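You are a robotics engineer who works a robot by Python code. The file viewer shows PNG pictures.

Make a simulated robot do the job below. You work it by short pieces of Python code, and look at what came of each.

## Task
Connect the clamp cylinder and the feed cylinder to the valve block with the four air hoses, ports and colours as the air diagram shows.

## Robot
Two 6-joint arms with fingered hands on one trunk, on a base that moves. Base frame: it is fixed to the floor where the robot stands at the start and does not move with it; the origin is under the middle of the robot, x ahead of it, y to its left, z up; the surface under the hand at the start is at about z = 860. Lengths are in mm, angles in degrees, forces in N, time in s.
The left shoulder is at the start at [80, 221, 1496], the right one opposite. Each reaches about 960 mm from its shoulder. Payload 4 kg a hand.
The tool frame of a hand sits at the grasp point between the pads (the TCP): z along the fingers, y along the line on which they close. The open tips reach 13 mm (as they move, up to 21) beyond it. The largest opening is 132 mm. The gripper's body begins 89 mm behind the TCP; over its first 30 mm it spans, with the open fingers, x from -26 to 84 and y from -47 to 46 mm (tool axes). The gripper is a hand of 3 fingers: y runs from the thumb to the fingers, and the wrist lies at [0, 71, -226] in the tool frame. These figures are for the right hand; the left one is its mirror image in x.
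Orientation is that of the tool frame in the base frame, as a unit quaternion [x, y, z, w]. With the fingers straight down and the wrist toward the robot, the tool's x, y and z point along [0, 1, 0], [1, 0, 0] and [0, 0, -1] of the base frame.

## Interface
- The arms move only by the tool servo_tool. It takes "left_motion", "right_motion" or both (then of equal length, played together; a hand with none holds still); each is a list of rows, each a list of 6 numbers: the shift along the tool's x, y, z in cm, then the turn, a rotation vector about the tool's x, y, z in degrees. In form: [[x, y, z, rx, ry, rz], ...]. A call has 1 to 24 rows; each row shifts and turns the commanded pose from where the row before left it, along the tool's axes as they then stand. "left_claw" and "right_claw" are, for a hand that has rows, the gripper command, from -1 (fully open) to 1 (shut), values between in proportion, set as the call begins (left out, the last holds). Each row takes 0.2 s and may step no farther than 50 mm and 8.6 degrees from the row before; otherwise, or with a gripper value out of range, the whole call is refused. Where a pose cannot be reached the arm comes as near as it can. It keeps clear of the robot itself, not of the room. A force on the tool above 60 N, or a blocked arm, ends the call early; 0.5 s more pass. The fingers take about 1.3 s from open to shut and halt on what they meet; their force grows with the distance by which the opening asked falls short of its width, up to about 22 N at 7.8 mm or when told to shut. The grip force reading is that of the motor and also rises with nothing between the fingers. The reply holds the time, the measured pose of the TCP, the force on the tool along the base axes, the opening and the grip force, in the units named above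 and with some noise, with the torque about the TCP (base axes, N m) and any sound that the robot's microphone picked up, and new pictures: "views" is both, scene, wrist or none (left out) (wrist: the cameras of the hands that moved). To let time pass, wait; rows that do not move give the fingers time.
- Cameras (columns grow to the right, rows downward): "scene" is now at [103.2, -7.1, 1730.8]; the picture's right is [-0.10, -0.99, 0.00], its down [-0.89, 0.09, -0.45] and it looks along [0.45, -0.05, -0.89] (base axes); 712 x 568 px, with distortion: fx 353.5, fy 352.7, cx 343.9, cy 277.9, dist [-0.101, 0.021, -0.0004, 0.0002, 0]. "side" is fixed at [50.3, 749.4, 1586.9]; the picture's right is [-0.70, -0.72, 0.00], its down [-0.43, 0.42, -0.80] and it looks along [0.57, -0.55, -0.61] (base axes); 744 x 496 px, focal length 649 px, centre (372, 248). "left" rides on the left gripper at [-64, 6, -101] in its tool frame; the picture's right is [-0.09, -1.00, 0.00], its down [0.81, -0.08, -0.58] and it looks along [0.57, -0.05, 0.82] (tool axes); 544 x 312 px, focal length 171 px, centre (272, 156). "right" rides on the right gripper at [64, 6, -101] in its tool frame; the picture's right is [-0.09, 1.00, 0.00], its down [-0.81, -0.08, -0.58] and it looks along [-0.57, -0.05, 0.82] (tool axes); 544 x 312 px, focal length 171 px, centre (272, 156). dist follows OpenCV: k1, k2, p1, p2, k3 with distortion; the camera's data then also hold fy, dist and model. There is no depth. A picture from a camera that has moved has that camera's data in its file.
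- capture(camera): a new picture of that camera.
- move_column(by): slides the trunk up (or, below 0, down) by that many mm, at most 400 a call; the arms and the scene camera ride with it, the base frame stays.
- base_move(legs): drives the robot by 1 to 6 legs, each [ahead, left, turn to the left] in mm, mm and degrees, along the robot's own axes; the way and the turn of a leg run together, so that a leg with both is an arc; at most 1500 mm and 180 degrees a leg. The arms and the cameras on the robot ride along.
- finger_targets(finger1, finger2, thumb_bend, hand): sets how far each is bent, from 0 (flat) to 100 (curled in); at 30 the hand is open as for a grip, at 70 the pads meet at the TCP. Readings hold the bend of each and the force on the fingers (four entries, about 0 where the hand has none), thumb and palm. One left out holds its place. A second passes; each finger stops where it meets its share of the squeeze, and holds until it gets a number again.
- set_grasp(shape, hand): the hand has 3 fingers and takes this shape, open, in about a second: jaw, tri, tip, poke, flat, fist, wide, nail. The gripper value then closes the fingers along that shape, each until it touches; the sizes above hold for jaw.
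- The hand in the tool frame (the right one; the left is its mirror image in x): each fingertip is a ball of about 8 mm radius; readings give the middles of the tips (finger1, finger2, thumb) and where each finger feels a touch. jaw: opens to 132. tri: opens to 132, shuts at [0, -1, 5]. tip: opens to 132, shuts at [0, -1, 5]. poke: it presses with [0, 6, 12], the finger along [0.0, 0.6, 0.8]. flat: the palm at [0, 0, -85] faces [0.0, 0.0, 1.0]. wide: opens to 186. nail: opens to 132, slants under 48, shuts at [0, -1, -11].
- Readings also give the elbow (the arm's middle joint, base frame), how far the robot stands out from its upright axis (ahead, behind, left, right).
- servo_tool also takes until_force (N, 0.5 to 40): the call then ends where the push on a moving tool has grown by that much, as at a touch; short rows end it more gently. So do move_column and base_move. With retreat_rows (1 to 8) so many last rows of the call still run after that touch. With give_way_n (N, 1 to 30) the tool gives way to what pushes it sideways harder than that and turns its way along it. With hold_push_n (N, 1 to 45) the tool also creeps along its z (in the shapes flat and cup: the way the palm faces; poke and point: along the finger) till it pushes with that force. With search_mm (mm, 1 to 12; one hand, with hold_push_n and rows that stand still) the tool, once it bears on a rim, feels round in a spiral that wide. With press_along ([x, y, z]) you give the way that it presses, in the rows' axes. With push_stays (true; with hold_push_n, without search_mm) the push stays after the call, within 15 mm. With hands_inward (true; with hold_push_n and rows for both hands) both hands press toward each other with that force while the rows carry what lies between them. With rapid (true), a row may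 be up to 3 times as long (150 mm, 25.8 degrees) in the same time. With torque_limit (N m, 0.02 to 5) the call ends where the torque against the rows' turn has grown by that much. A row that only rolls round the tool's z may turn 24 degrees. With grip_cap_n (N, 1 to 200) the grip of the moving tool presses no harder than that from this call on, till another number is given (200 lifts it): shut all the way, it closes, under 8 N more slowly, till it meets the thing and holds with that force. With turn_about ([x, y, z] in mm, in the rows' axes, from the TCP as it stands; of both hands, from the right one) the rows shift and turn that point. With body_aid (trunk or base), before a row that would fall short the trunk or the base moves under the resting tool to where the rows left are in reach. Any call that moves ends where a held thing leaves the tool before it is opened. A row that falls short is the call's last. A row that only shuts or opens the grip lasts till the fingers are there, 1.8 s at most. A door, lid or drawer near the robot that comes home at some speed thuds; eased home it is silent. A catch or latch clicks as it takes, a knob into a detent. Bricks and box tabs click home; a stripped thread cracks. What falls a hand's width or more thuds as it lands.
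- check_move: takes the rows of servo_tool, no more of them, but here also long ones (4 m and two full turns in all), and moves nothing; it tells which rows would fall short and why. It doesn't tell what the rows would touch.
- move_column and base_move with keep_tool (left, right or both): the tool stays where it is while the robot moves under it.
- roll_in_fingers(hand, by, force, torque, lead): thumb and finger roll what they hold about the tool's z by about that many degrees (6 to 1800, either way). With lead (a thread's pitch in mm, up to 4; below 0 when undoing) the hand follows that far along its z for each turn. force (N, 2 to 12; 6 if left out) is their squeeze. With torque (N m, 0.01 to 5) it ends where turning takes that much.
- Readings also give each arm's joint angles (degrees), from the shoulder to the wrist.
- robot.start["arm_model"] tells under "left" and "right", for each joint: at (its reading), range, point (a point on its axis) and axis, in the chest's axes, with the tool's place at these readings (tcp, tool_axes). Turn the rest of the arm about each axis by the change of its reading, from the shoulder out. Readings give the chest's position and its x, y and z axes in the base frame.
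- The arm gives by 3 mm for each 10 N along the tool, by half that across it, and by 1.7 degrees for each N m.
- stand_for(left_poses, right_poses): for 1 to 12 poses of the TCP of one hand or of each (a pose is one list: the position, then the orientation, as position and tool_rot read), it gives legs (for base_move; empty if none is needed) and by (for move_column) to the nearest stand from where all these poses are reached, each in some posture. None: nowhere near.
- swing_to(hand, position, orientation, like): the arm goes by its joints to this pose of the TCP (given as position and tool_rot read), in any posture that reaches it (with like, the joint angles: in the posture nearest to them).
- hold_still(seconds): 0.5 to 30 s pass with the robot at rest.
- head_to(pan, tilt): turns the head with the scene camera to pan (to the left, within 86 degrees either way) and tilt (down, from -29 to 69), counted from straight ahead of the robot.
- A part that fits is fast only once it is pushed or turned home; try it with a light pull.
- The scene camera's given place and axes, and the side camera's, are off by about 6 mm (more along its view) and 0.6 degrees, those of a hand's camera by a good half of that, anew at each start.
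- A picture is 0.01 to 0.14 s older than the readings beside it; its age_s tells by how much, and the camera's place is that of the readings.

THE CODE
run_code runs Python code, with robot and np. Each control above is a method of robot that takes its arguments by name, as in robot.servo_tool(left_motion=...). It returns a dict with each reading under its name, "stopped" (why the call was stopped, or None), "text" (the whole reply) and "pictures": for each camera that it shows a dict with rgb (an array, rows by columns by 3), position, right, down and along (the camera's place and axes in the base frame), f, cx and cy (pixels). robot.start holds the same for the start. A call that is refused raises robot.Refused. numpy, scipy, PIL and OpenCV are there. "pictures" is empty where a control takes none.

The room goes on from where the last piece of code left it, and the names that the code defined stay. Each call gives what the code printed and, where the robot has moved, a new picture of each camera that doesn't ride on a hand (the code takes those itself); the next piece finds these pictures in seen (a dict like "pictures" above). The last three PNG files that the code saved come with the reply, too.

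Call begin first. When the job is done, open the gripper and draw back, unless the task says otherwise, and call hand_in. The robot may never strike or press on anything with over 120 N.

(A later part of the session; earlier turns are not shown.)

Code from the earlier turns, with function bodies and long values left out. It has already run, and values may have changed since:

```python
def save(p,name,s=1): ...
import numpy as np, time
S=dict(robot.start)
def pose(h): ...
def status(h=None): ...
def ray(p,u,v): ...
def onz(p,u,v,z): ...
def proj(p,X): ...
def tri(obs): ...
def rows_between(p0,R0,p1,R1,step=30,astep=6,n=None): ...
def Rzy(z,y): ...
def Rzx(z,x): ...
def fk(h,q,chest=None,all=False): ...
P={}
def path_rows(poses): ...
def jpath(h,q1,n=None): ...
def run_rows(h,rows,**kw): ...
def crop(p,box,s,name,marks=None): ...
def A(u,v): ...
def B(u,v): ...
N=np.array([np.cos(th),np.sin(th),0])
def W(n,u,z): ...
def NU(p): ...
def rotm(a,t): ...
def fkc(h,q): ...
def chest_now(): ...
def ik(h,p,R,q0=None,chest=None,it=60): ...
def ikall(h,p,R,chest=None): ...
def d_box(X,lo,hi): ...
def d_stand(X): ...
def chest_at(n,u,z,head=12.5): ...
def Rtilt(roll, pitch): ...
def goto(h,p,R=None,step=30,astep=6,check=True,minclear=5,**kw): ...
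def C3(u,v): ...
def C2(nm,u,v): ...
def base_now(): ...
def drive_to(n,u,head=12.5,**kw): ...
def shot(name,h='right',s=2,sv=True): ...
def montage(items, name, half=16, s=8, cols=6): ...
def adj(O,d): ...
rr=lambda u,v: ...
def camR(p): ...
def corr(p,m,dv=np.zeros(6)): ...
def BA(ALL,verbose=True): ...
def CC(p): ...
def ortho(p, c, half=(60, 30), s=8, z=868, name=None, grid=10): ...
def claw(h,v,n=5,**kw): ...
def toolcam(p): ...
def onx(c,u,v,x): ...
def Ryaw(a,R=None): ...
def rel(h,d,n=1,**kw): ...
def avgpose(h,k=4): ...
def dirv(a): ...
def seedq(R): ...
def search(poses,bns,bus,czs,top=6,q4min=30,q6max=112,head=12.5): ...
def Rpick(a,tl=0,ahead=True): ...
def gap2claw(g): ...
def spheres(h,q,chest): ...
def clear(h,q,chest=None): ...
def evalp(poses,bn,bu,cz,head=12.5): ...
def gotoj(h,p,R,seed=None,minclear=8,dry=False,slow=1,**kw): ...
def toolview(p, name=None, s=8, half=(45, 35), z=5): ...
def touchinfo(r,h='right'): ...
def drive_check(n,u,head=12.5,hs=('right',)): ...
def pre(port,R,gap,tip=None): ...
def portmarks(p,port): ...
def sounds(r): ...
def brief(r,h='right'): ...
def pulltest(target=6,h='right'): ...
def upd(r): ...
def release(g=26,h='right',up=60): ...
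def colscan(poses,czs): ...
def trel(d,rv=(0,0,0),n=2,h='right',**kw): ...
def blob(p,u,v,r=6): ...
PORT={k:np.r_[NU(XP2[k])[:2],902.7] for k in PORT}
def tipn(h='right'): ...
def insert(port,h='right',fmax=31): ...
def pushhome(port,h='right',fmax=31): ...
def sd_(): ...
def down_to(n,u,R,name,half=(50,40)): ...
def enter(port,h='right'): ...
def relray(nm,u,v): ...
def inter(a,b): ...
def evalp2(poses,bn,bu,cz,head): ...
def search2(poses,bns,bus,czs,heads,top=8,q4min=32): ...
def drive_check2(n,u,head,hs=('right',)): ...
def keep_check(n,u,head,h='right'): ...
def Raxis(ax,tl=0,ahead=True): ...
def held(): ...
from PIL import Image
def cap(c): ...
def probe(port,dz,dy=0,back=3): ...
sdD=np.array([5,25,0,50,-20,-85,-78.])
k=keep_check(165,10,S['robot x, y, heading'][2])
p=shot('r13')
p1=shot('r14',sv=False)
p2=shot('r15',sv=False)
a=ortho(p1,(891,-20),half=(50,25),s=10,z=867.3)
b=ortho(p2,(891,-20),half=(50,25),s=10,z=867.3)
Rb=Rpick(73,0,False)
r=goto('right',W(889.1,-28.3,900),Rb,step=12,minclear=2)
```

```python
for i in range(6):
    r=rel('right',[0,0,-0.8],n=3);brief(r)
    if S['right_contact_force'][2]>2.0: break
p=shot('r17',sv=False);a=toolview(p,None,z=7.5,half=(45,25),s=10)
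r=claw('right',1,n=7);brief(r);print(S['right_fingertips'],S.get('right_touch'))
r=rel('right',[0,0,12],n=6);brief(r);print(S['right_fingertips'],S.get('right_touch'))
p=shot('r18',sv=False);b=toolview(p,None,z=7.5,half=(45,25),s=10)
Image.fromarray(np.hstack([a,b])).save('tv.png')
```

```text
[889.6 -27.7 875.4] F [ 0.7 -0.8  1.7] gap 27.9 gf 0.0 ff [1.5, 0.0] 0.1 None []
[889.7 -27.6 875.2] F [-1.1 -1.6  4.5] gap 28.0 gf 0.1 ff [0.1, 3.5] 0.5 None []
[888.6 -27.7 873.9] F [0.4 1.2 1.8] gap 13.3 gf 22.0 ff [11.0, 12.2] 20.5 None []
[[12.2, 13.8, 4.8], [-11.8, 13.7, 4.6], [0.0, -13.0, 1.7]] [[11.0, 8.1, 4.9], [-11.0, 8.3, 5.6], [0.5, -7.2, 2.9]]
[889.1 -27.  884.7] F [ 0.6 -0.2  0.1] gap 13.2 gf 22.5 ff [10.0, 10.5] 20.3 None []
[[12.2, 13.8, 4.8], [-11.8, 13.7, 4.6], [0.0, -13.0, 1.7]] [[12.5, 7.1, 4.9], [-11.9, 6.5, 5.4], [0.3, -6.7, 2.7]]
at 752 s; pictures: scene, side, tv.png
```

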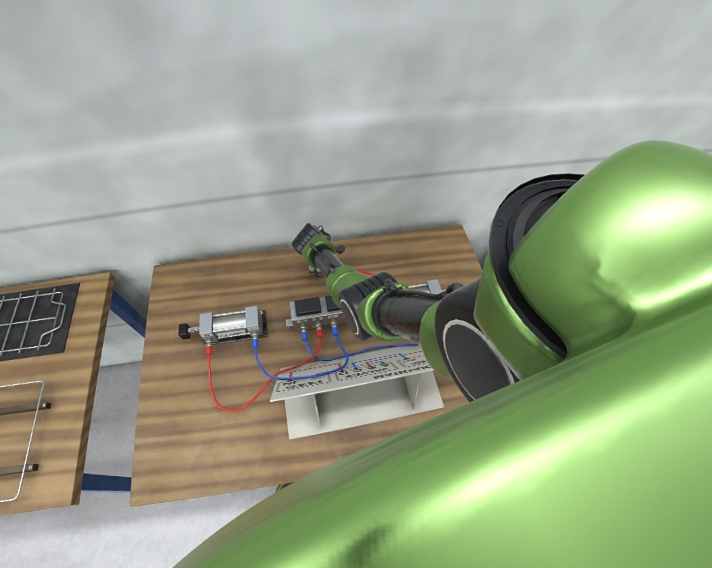

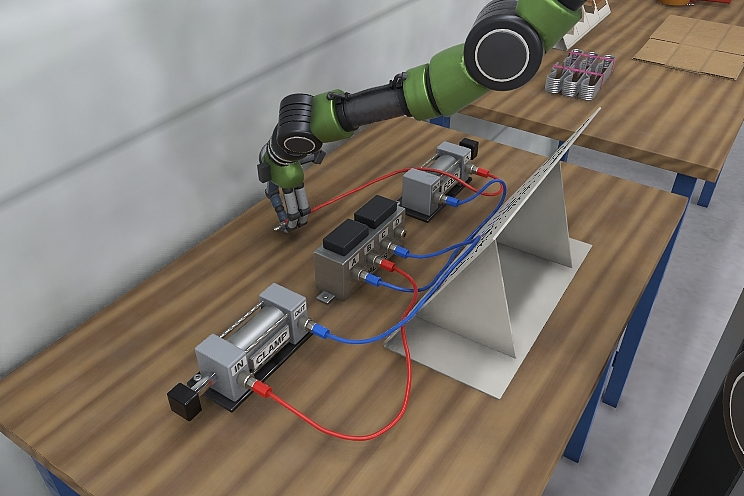

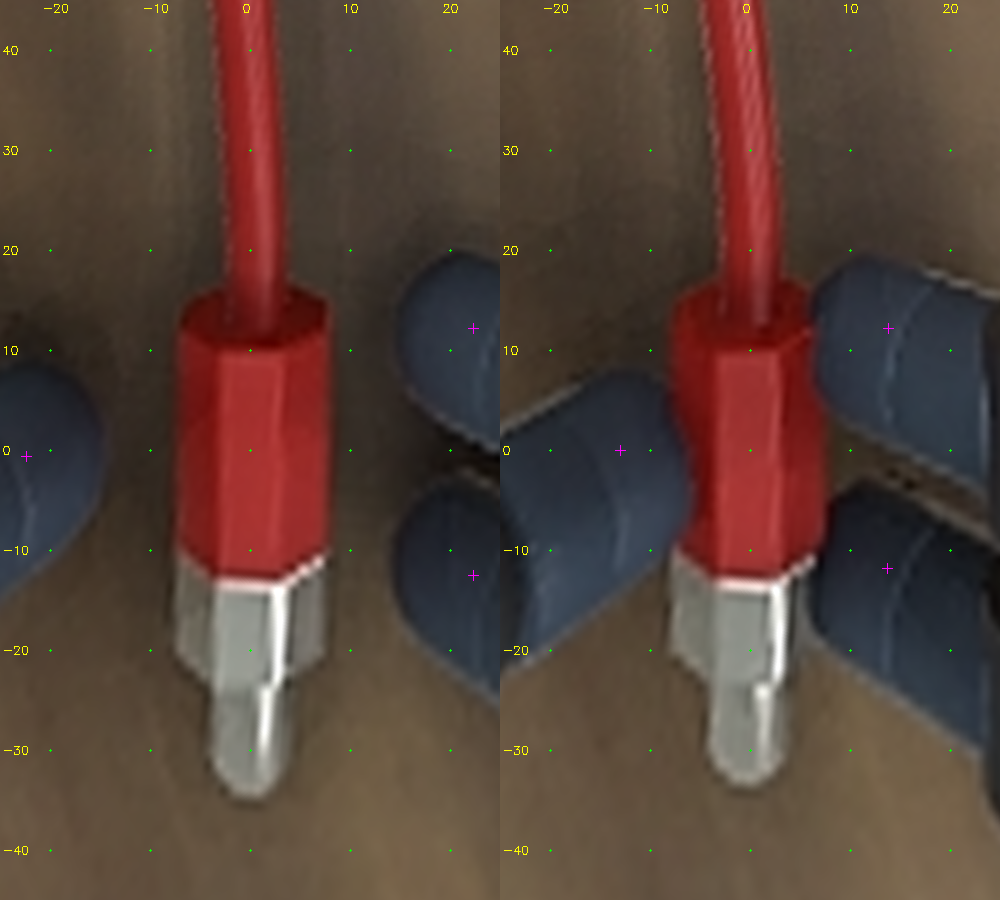

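```python
r=goto('right',W(885,-35,950),Rpick(70,0,False),step=8,astep=2);brief(r);held()
r=goto('right',W(850,-65,1020),Rpick(60,0,False),step=8,astep=2);brief(r);held()
hd=S['robot x, y, heading'][2]
for b in [(90,-60,hd),(60,-80,hd),(40,-100,hd),(25,-120,hd)]: print(b,keep_check(*b))
TIP=np.array([-33.0,-0.3,8.5]);RD=Rpick(0,-20,False)
res=search2([(pre('D',RD,8)+[0,0,25],RD,sdD),(pre('D',RD,-15),RD,sdD)],[-20,-5,10,25],[-160,-140,-120,-80],[1584],[25,31,37],top=12)
p=shot('r19',sv=False)
a=toolview(P['r18'],None,z=7.5,half=(45,25),s=10);b=toolview(p,None,z=7.5,half=(45,25),s=10)
Image.fromarray(np.hstack([a,b])).save('tv.png')
```

```text
[884.8 -35.8 951.5] F [-0.4 -0.4  0.5] gap 12.9 gf 22.0 ff [9.7, 9.7] 19.5 None []
[ 850.6  -65.  1018.9] F [0.3 0.  0.1] gap 13.4 gf 22.2 ff [10.3, 10.0] 20.4 None []
(90, -60, 37.1) (((25, 'stand', 'elbow'), 0, [9.0, 16.0, 82.0, -29.0, -70.0, -131.0]), 0, 57.0)
(60, -80, 37.1) (((25, 'stand', 'elbow'), 0, [9.0, 16.0, 82.0, -29.0, -70.0, -131.0]), 0, 41.0)
(40, -100, 37.1) (((25, 'stand', 'elbow'), 0, [9.0, 16.0, 82.0, -29.0, -70.0, -131.0]), 0, 17.0)
(25, -120, 37.1) (((25, 'stand', 'elbow'), 0, [9.0, 16.0, 82.0, -29.0, -70.0, -131.0]), 19, 24.0)
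(29, 25, 25, -140, 1584, [(29, [-14, 28, 52, -18, -89, -62]), (48, [-13, 37, 32, -18, -78, -59])])
(27, 31, -5, -120, 1584, [(27, [-4, 27, 53, -18, -88, -65]), (42, [-3, 35, 35, -19, -78, -63])])
(27, 31, 10, -160, 1584, [(27, [-9, 27, 52, -18, -89, -61]), (46, [-8, 36, 33, -18, -79, -59])])
(26, 31, -20, -80, 1584, [(26, [0, 27, 53, -19, -87, -70]), (42, [1, 35, 34, -20, -77, -67])])
(26, 37, -20, -140, 1584, [(26, [1, 26, 54, -18, -89, -65]), (40, [2, 34, 36, -19, -79, -63])])
(24, 25, 10, -80, 1584, [(24, [-7, 26, 55, -19, -88, -68]), (37, [-7, 33, 37, -19, -79, -66])])
(24, 25, 25, -120, 1584, [(24, [-12, 26, 55, -18, -89, -64]), (38, [-11, 34, 37, -19, -80, -62])])
(23, 31, 10, -140, 1584, [(23, [-7, 25, 55, -18, -90, -63]), (36, [-6, 33, 38, -18, -81, -61])])
(22, 37, -20, -120, 1584, [(22, [3, 25, 57, -19, -89, -67]), (33, [4, 32, 40, -19, -80, -65])])
(22, 37, -5, -160, 1584, [(22, [-1, 25, 56, -18, -90, -63]), (35, [0, 33, 39, -18, -81, -61])])
(21, 31, 25, -160, 1584, [(21, [-10, 25, 57, -18, -91, -61]), (33, [-8, 32, 41, -18, -82, -59])])
(20, 31, -5, -80, 1584, [(20, [0, 24, 58, -19, -89, -70]), (29, [1, 31, 42, -19, -80, -68])])
at 757 s; pictures: scene, side, tv.png
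```

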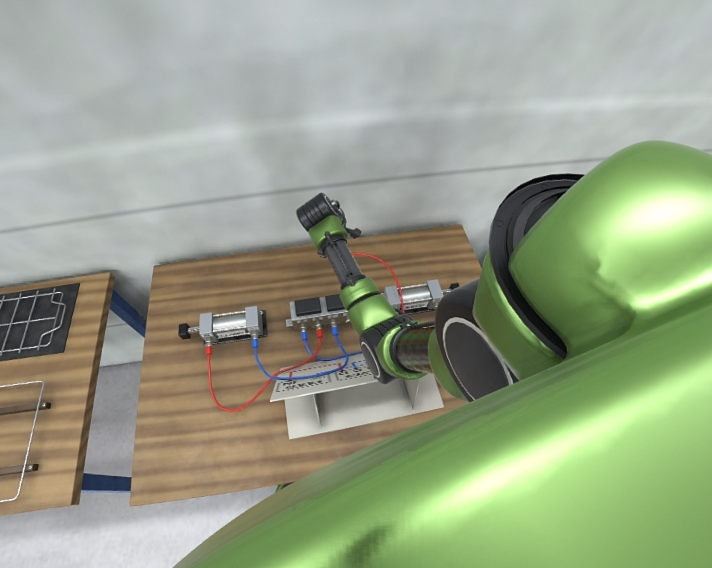

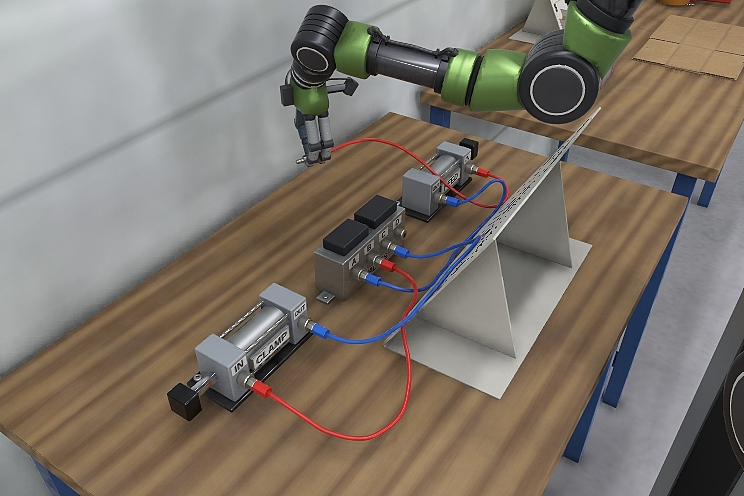

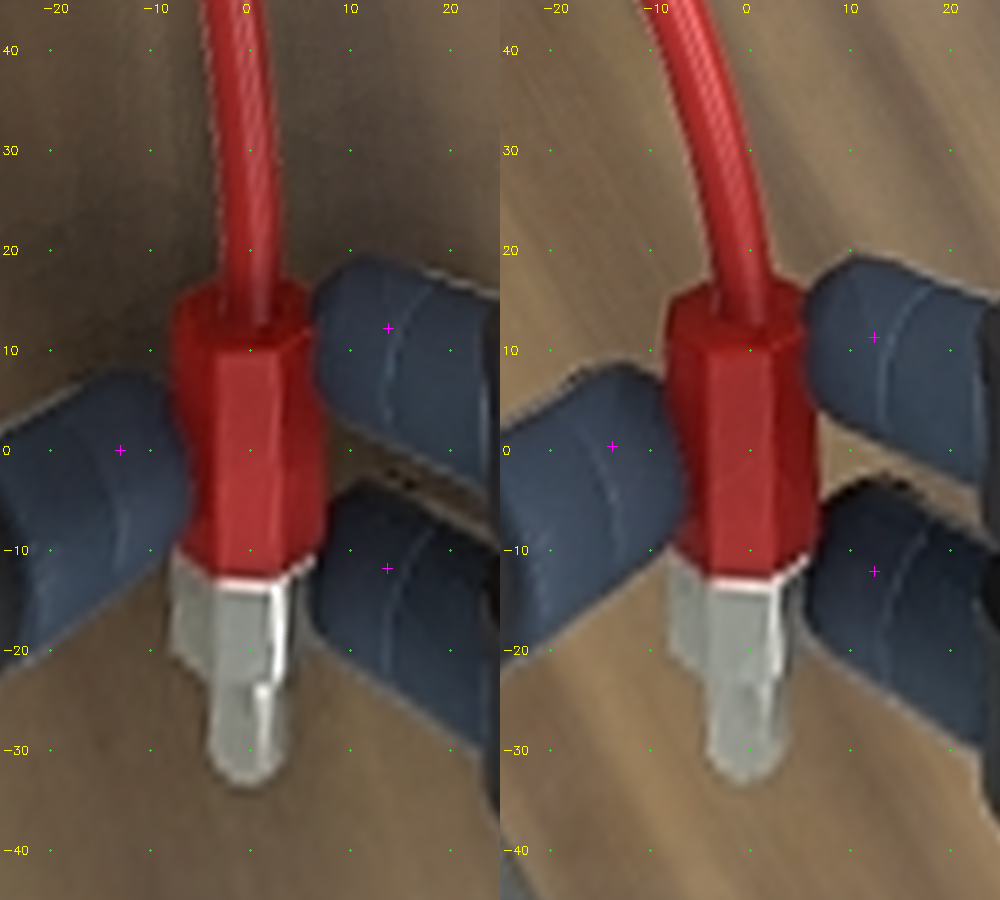

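```python
hd=S['robot x, y, heading'][2]
r=drive_to(70,-75,hd,keep_tool='right');brief(r);held()
r=goto('right',W(745,-105,1090),Rpick(38,0,False),step=8,astep=2);brief(r);held()
hd=S['robot x, y, heading'][2]
k=keep_check(-20,-140,hd);print(k)
p=shot('r20')
```

```text
base [ 71.8 -71.3] 37.1 None
[ 850.3  -66.2 1018.1] F [ 0.4 -0.1 -0.8] gap 13.2 gf 22.0 ff [9.4, 9.5] 19.0 None []
[ 743.8 -102.5 1090.5] F [0.2 0.1 0. ] gap 12.7 gf 21.8 ff [9.1, 10.2] 19.2 None []
(((43, 'stand', 'elbow'), 0, [2.0, 21.0, 87.0, -38.0, -94.0, -113.0]), 0, 53.0)
at 765 s; pictures: scene, side, r20.png
```

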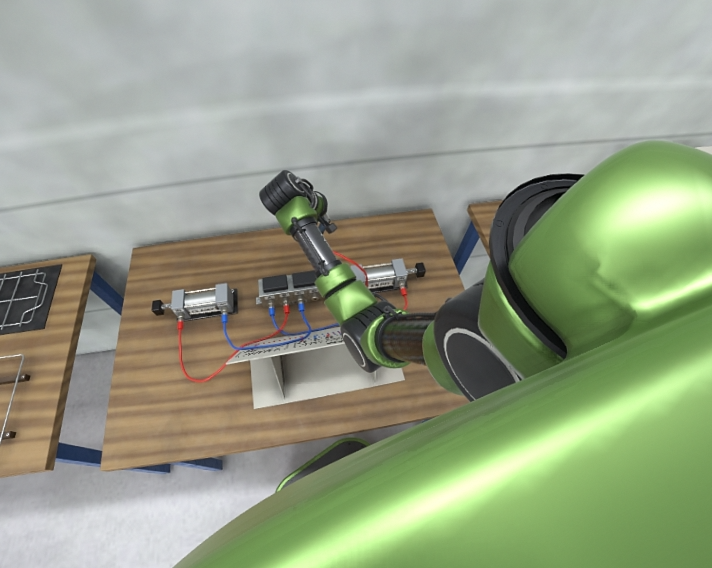

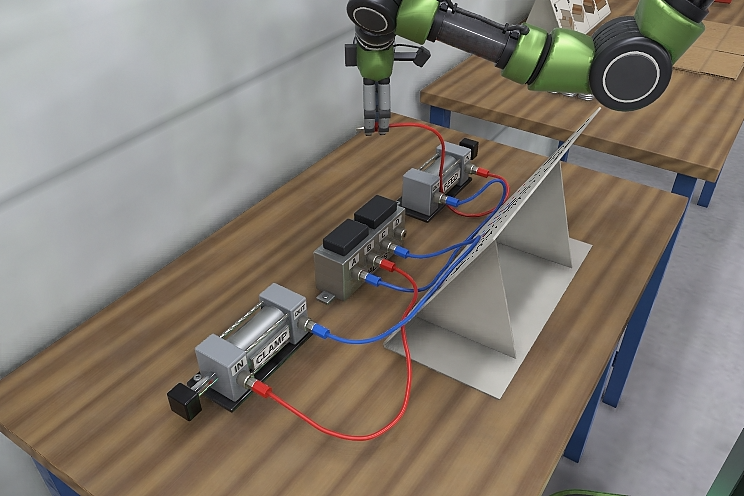

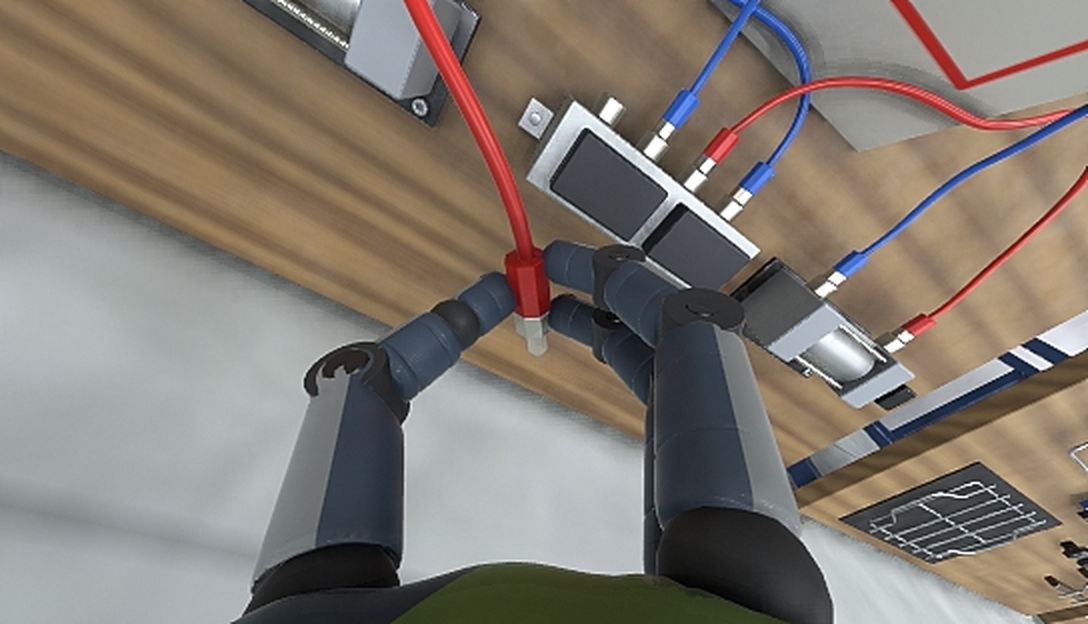

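```python
r=drive_to(-20,-140,hd,keep_tool='right');brief(r);held()
for pz in [pre('D',RD,8)+[0,0,150],pre('D',RD,8)+[0,0,60],pre('D',RD,8)+[0,0,25],pre('D',RD,6),pre('D',RD,-15)]:
    q,e=ik('right',pz,RD,sdD);print(NU(pz).round(),q.round(),round(e,1),clear('right',q))
r=goto('right',W(670,-90,1085),Rpick(15,-8,False),step=8,astep=2);brief(r);held()
r=goto('right',W(628,-80,1030),RD,step=8,astep=2);brief(r);held()
p=shot('r21')
pd=cap('side');crop(pd,(300,80,560,320),4,'side_c.png')
```

```text
base [ -14.4 -141.7] 36.9 None
[ 745.5 -102.2 1091.2] F [-0.3 -0.6 -0.2] gap 13.0 gf 21.6 ff [9.0, 10.1] 19.3 None []
[ 630.  -87. 1061.] [   1.   24.    0.   78.  -19. -110.  -72.] 0.2 (62, 'stand', 'fore')
[630. -87. 971.] [  1.  25.   0.  62. -18. -95. -67.] 0.0 (34, 'stand', 'fore')
[630. -87. 936.] [  1.  26.   0.  54. -18. -89. -65.] 0.1 (27, 'stand', 'fore')
[632. -87. 911.] [  1.  29.   0.  45. -18. -83. -63.] 0.1 (24, 'stand', 'fore2')
[653. -87. 911.] [  2.  35.   0.  35. -19. -79. -62.] 0.0 (12, 'valve', 'finger')
[ 670.5  -91.  1084.5] F [ 0.6 -0.6 -1.6] gap 12.9 gf 22.1 ff [8.3, 10.7] 19.2 None []
[ 628.6  -79.4 1030.7] F [-0.3  0.1 -0.5] gap 12.9 gf 22.2 ff [8.9, 10.4] 19.2 None []
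at 775 s; pictures: scene, side, r21.png, side_c.png
```

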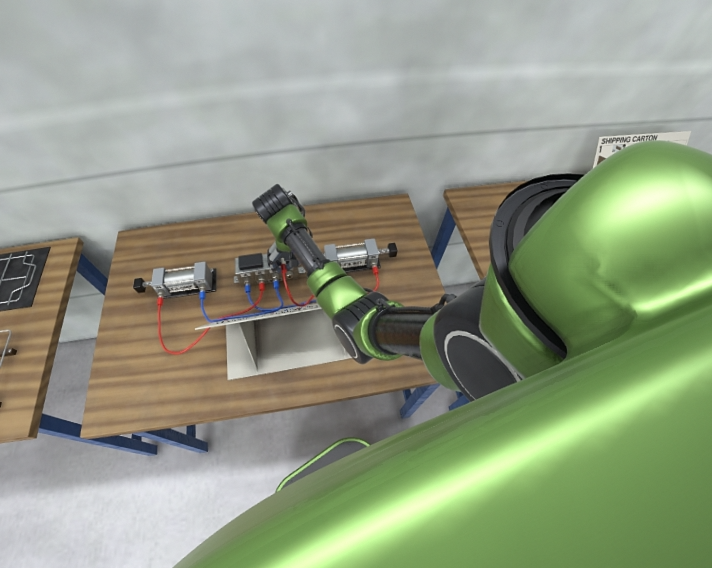

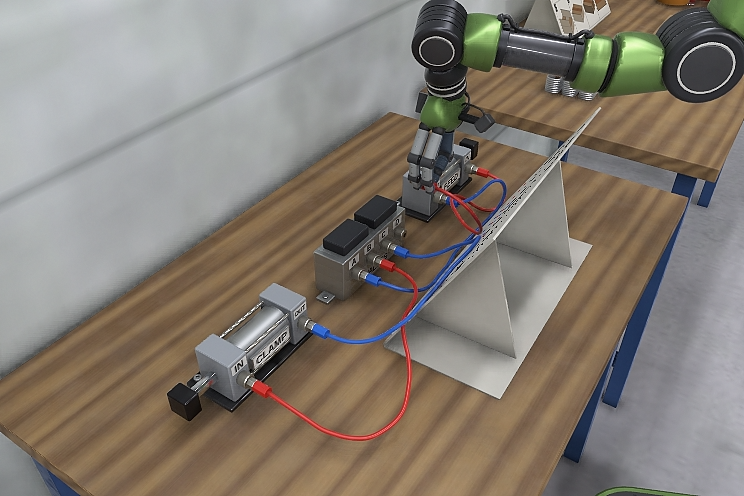

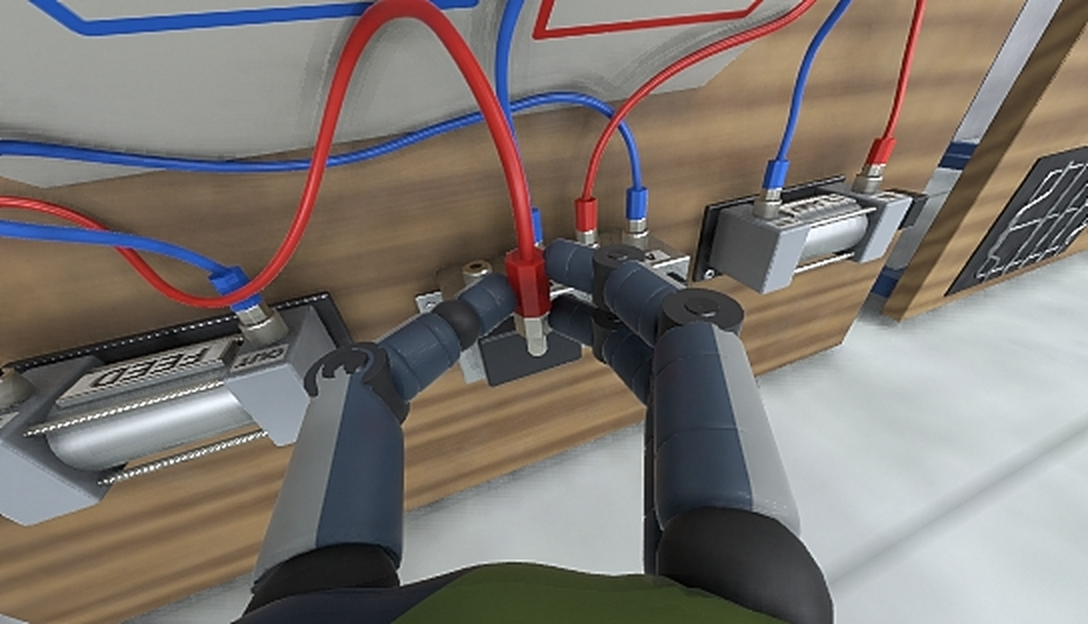

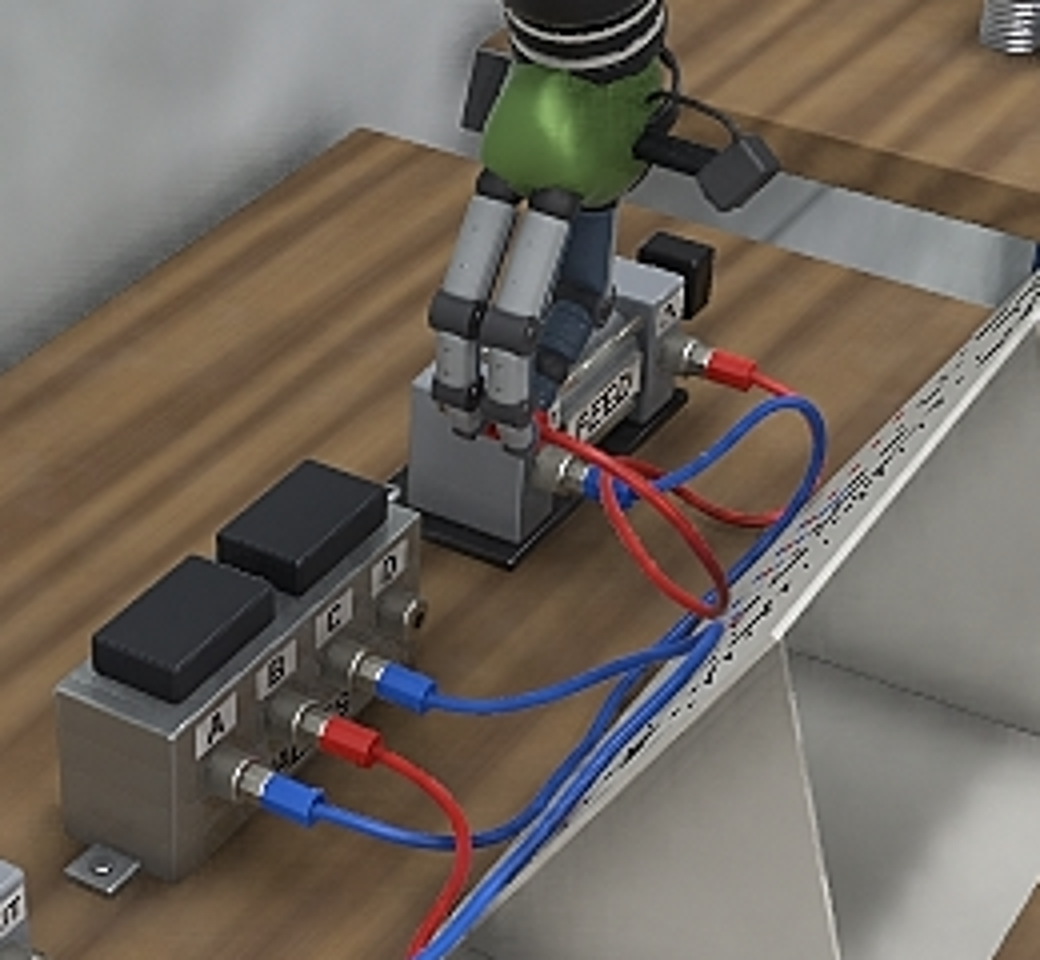

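```python
TIP=np.array([-33.0,-0.8,8.7])
r=goto('right',pre('D',RD,12)+[0,0,30],RD,step=8,minclear=3);brief(r);held()
r=goto('right',pre('D',RD,10),RD,step=5,minclear=0,until_force=4);brief(r);held()
p=shot('r22')
toolview(p,'tv.png',z=8.7,half=(60,25),s=8)
pp,R=pose('right');print('port in tool',R.inv().apply(W(*PORT['D'])-pp))
pd=cap('side');crop(pd,(365,195,455,275),12,'side_c.png')
```

```text
[625.2 -87.5 939.2] F [-0.2  1.   0.1] gap 12.9 gf 21.8 ff [9.6, 10.1] 19.3 None []
[628.8 -86.2 912.9] F [ 0.2  0.1 -0.4] gap 12.9 gf 21.6 ff [9.4, 10.3] 19.4 None []
port in tool [-41.9  -2.2  10.1]
at 781 s; pictures: scene, side, r22.png, tv.png, side_c.png
```

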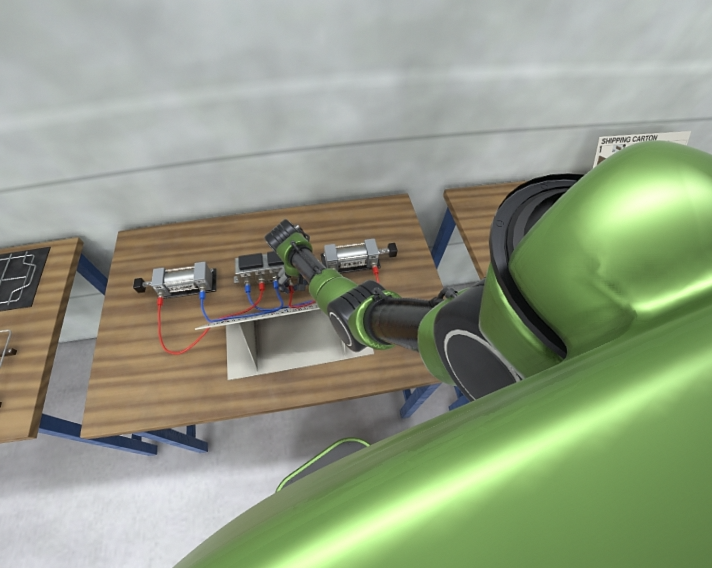

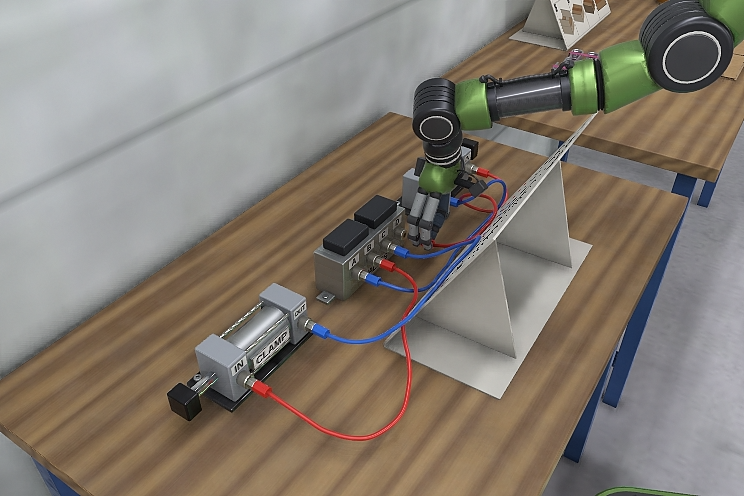

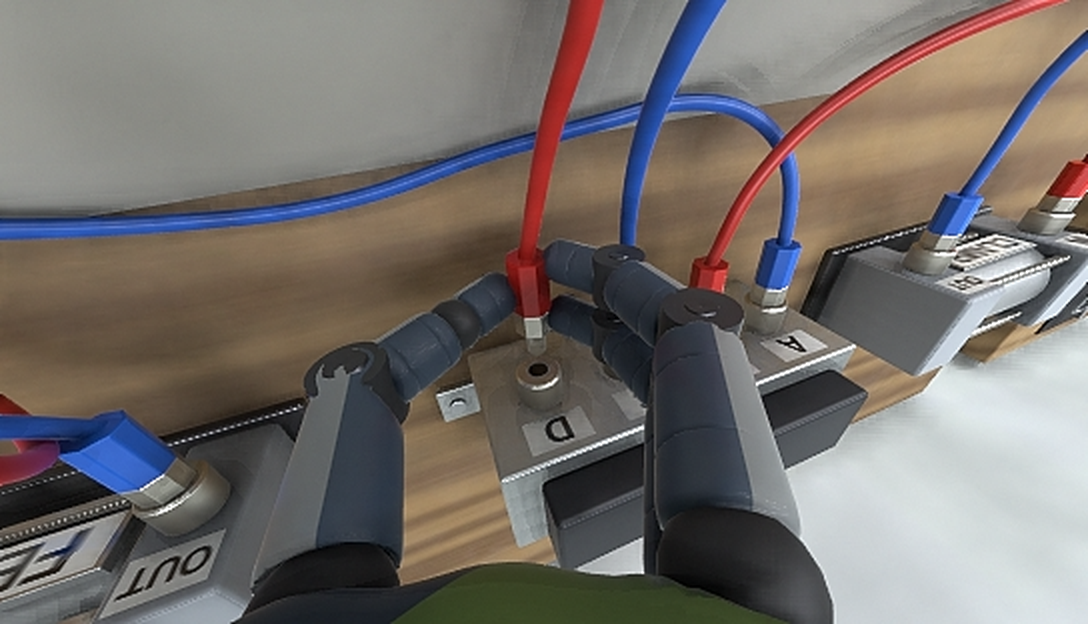

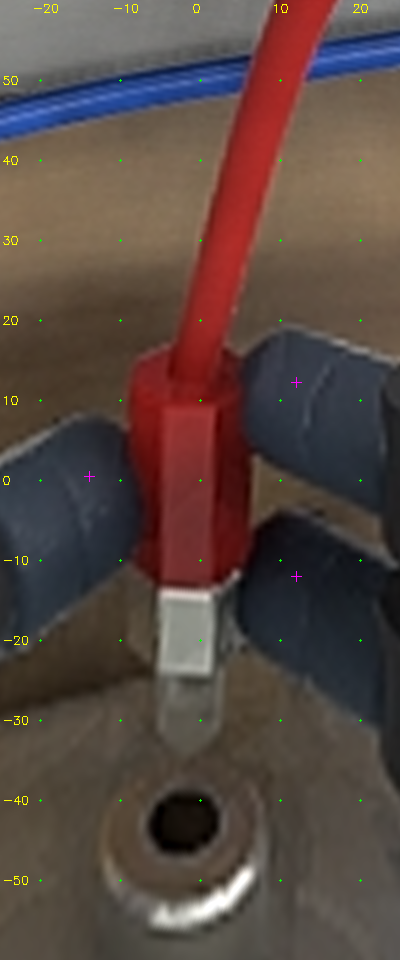

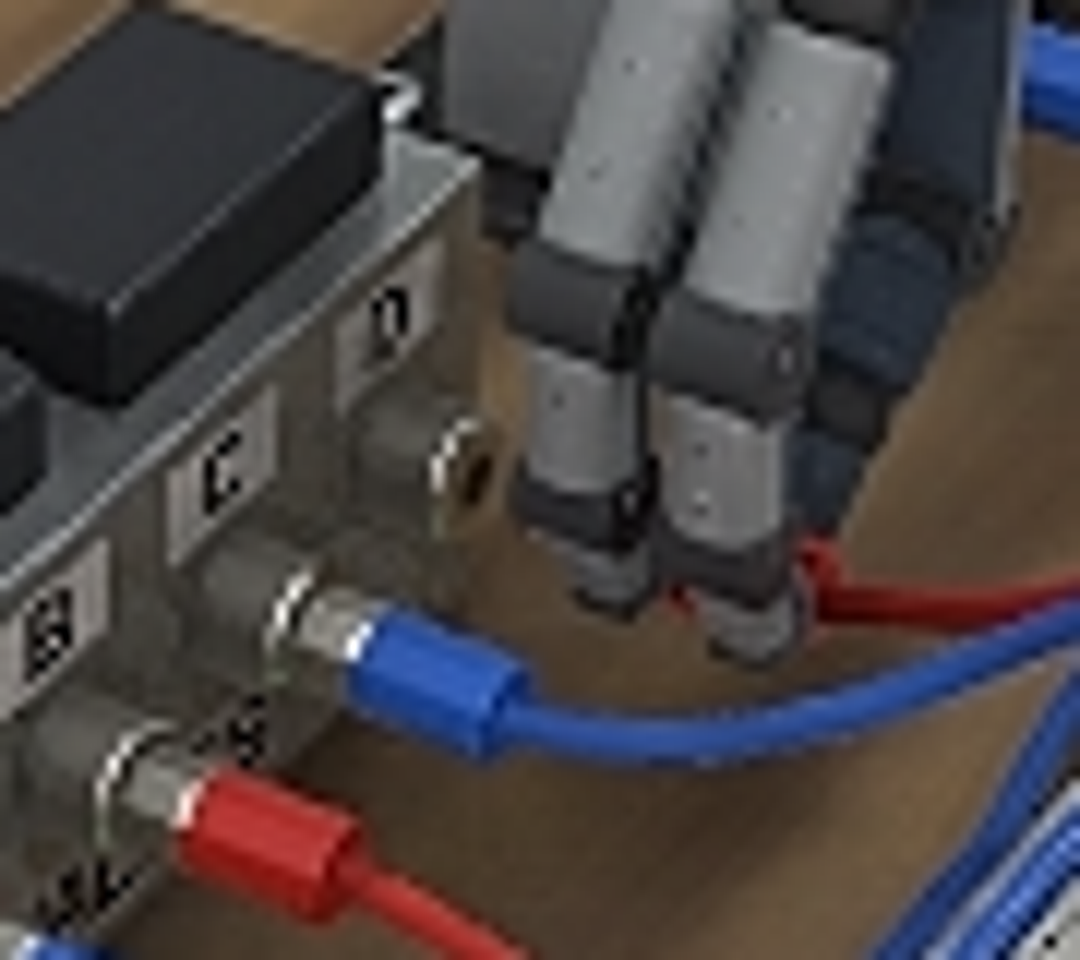

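```python
TIP=np.array([-33.0,-1.3,9.0])
r=trel([0,-0.7,0]);brief(r)
g=PORT['D'][0]-tipn()[0]
r=rel('right',(g+8)*N,n=int((g+8)*1.3),until_force=4);brief(r)
print('tip',tipn().round(1),'depth',tipn()[0]-PORT['D'][0])
p=shot('r23',sv=False)
toolview(p,'tv.png',z=9,half=(55,25),s=10);
```

```text
[628.  -87.8 912.1] F [0.6 0.8 0.7] gap 12.9 gf 21.5 ff [9.3, 10.2] 19.5 None []
[643.5 -86.6 912.5] F [-2.1  0.8  0.3] gap 12.9 gf 22.2 ff [10.1, 10.1] 20.1 stopped in row 22 (right hand): the force on the tool changed by as mu []
tip [676.5 -84.6 903.5] depth 5.841044240487122
at 788 s; pictures: scene, side, tv.png
```

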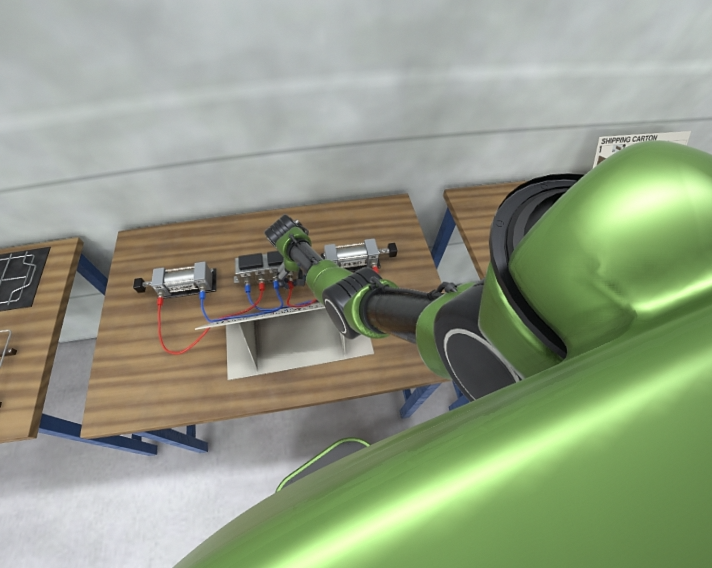

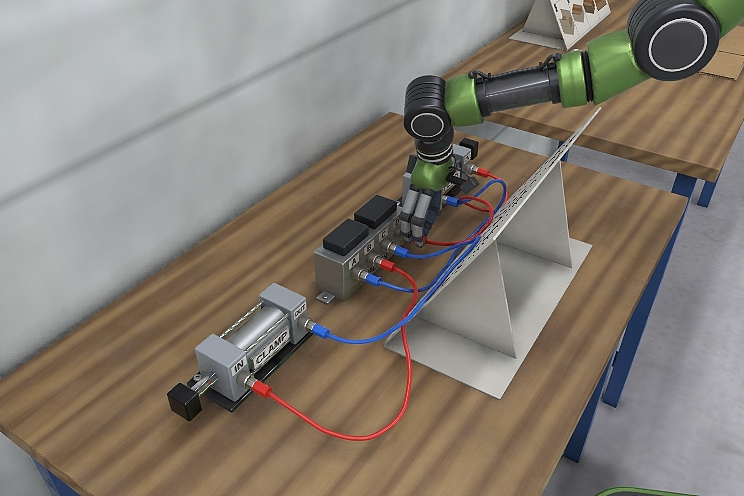

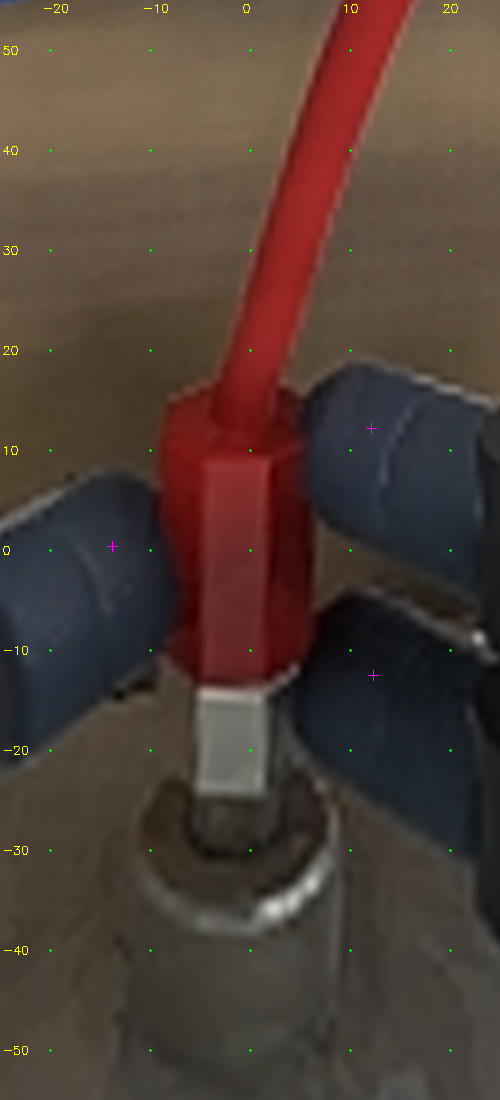

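```python
ok=pushhome('D',fmax=29);print(ok, tipn()[0]-PORT['D'][0])
p=shot('r24',sv=False)
toolview(p,'tv.png',z=9,half=(55,25),s=10);
```

```text
[643.9 -86.6 912.6] F [-5.6  1.1 -0.8] gap 12.9 gf 22.5 ff [10.2, 10.1] 20.1 None []
[646.4 -87.  911.8] F [-4.3  2.6  0.7] gap 12.9 gf 21.9 ff [10.0, 11.2] 19.5 None []
[647.3 -87.3 911.8] F [-7.5  0.1  0.7] gap 12.9 gf 22.2 ff [10.0, 10.7] 20.0 None []
[648.8 -85.9 911.7] F [-11.5   2.    1.9] gap 13.0 gf 21.9 ff [10.1, 11.3] 19.6 None []
[649.2 -86.5 910.2] F [-14.7   2.6   1.2] gap 13.0 gf 21.7 ff [10.2, 11.6] 19.5 None []
[650.5 -87.6 911.2] F [-16.9   1.    2.3] gap 13.0 gf 21.9 ff [10.3, 11.6] 20.1 None []
HEARD snap
[655.  -85.6 911.4] F [-14.    1.5   1.5] gap 13.0 gf 22.2 ff [10.2, 11.2] 20.3 None ['heard: snap']
depth 17.3
True 17.32134658189875
at 794 s; pictures: scene, side, tv.png
```

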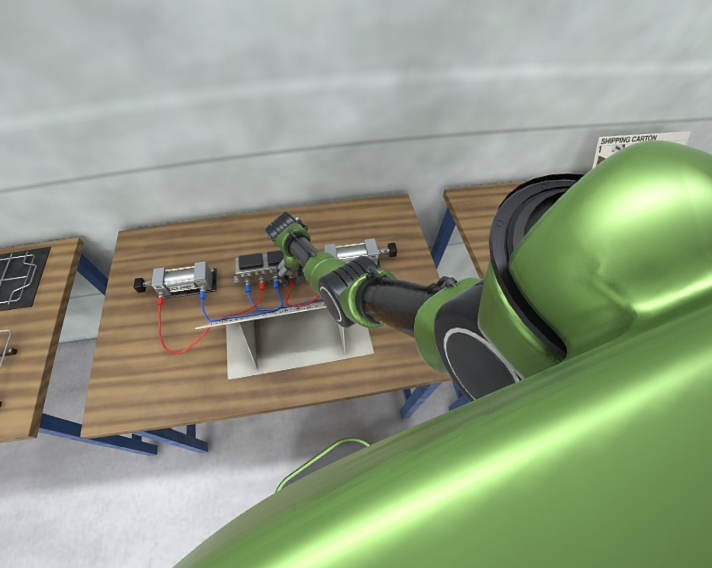

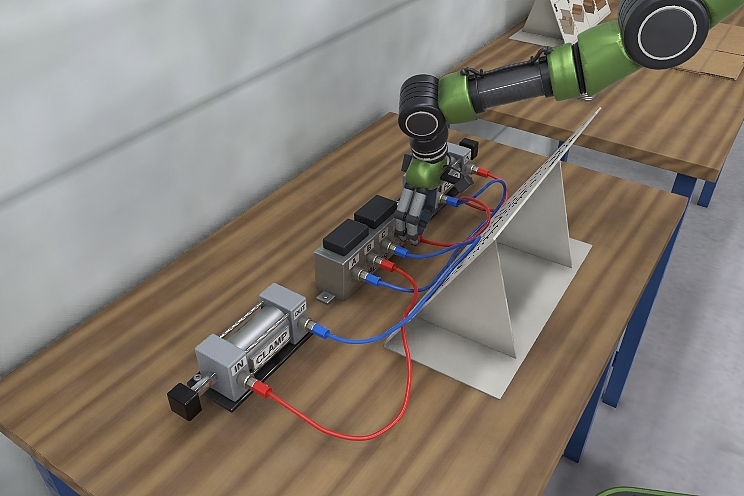

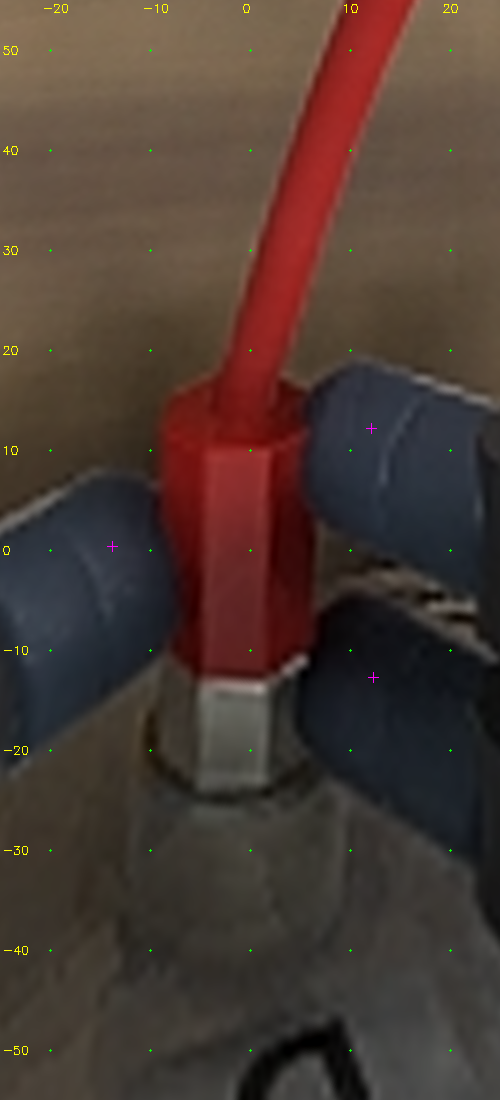

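```python
pulltest();print('depth after',tipn()[0]-PORT['D'][0])
r=claw('right',gap2claw(24),n=5);brief(r)
r=trel([3,0,-22],n=5,until_force=6);brief(r)
r=rel('right',W(0,-10,70),n=4);brief(r)
p=shot('r25')
pd=cap('side');crop(pd,(280,140,540,380),4,'side_c.png')
```

```text
[654.7 -85.5 911.6] F [-4.1  1.2 -0.9] gap 12.6 gf 21.8 ff [10.0, 10.8] 20.2 None []
[652.7 -85.2 912.1] F [ 1.3 -0.6 -3.1] gap 12.5 gf 22.4 ff [9.3, 9.6] 20.2 None []
[652.5 -85.2 912.2] F [ 4.8 -0.2 -2.8] gap 12.5 gf 22.0 ff [9.5, 9.5] 20.1 None []
[652.3 -85.1 912.2] F [ 7.1  0.1 -3.6] gap 12.5 gf 22.1 ff [9.6, 9.5] 20.1 None []
[652.7 -85.1 912.1] F [ 1.5 -0.2 -1.8] gap 12.6 gf 22.0 ff [9.4, 9.7] 20.4 None []
[652.7 -85.  911.6] F [ 1.6 -1.4 -0.1] gap 12.6 gf 21.9 ff [9.5, 10.4] 20.6 None []
[652.8 -85.6 911.6] F [-2.4  3.5 -1. ] gap 12.6 gf 21.8 ff [10.7, 11.3] 18.4 None []
[653.1 -86.7 911.2] F [-0.2  2.5 -0.1] gap 12.6 gf 22.2 ff [10.5, 10.9] 19.2 None []
[653.1 -86.5 911. ] F [0.8 0.2 1.2] gap 12.6 gf 21.9 ff [10.3, 10.8] 20.1 None []
depth after 15.473887293628195
[653.3 -86.2 911. ] F [-0.3  0.6 -0.5] gap 23.9 gf 0.1 ff [0.0, 0.0] 0.1 None []
[649.4 -93.  932.2] F [-0.5 -0.2 -0.1] gap 23.3 gf 0.0 ff [0.0, 0.0] 0.0 None []
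[ 650.2 -103.5  999.9] F [-0.   0.3 -0.1] gap 23.3 gf 0.1 ff [0.0, 0.0] 0.0 None []
at 806 s; pictures: scene, side, r25.png, side_c.png
```

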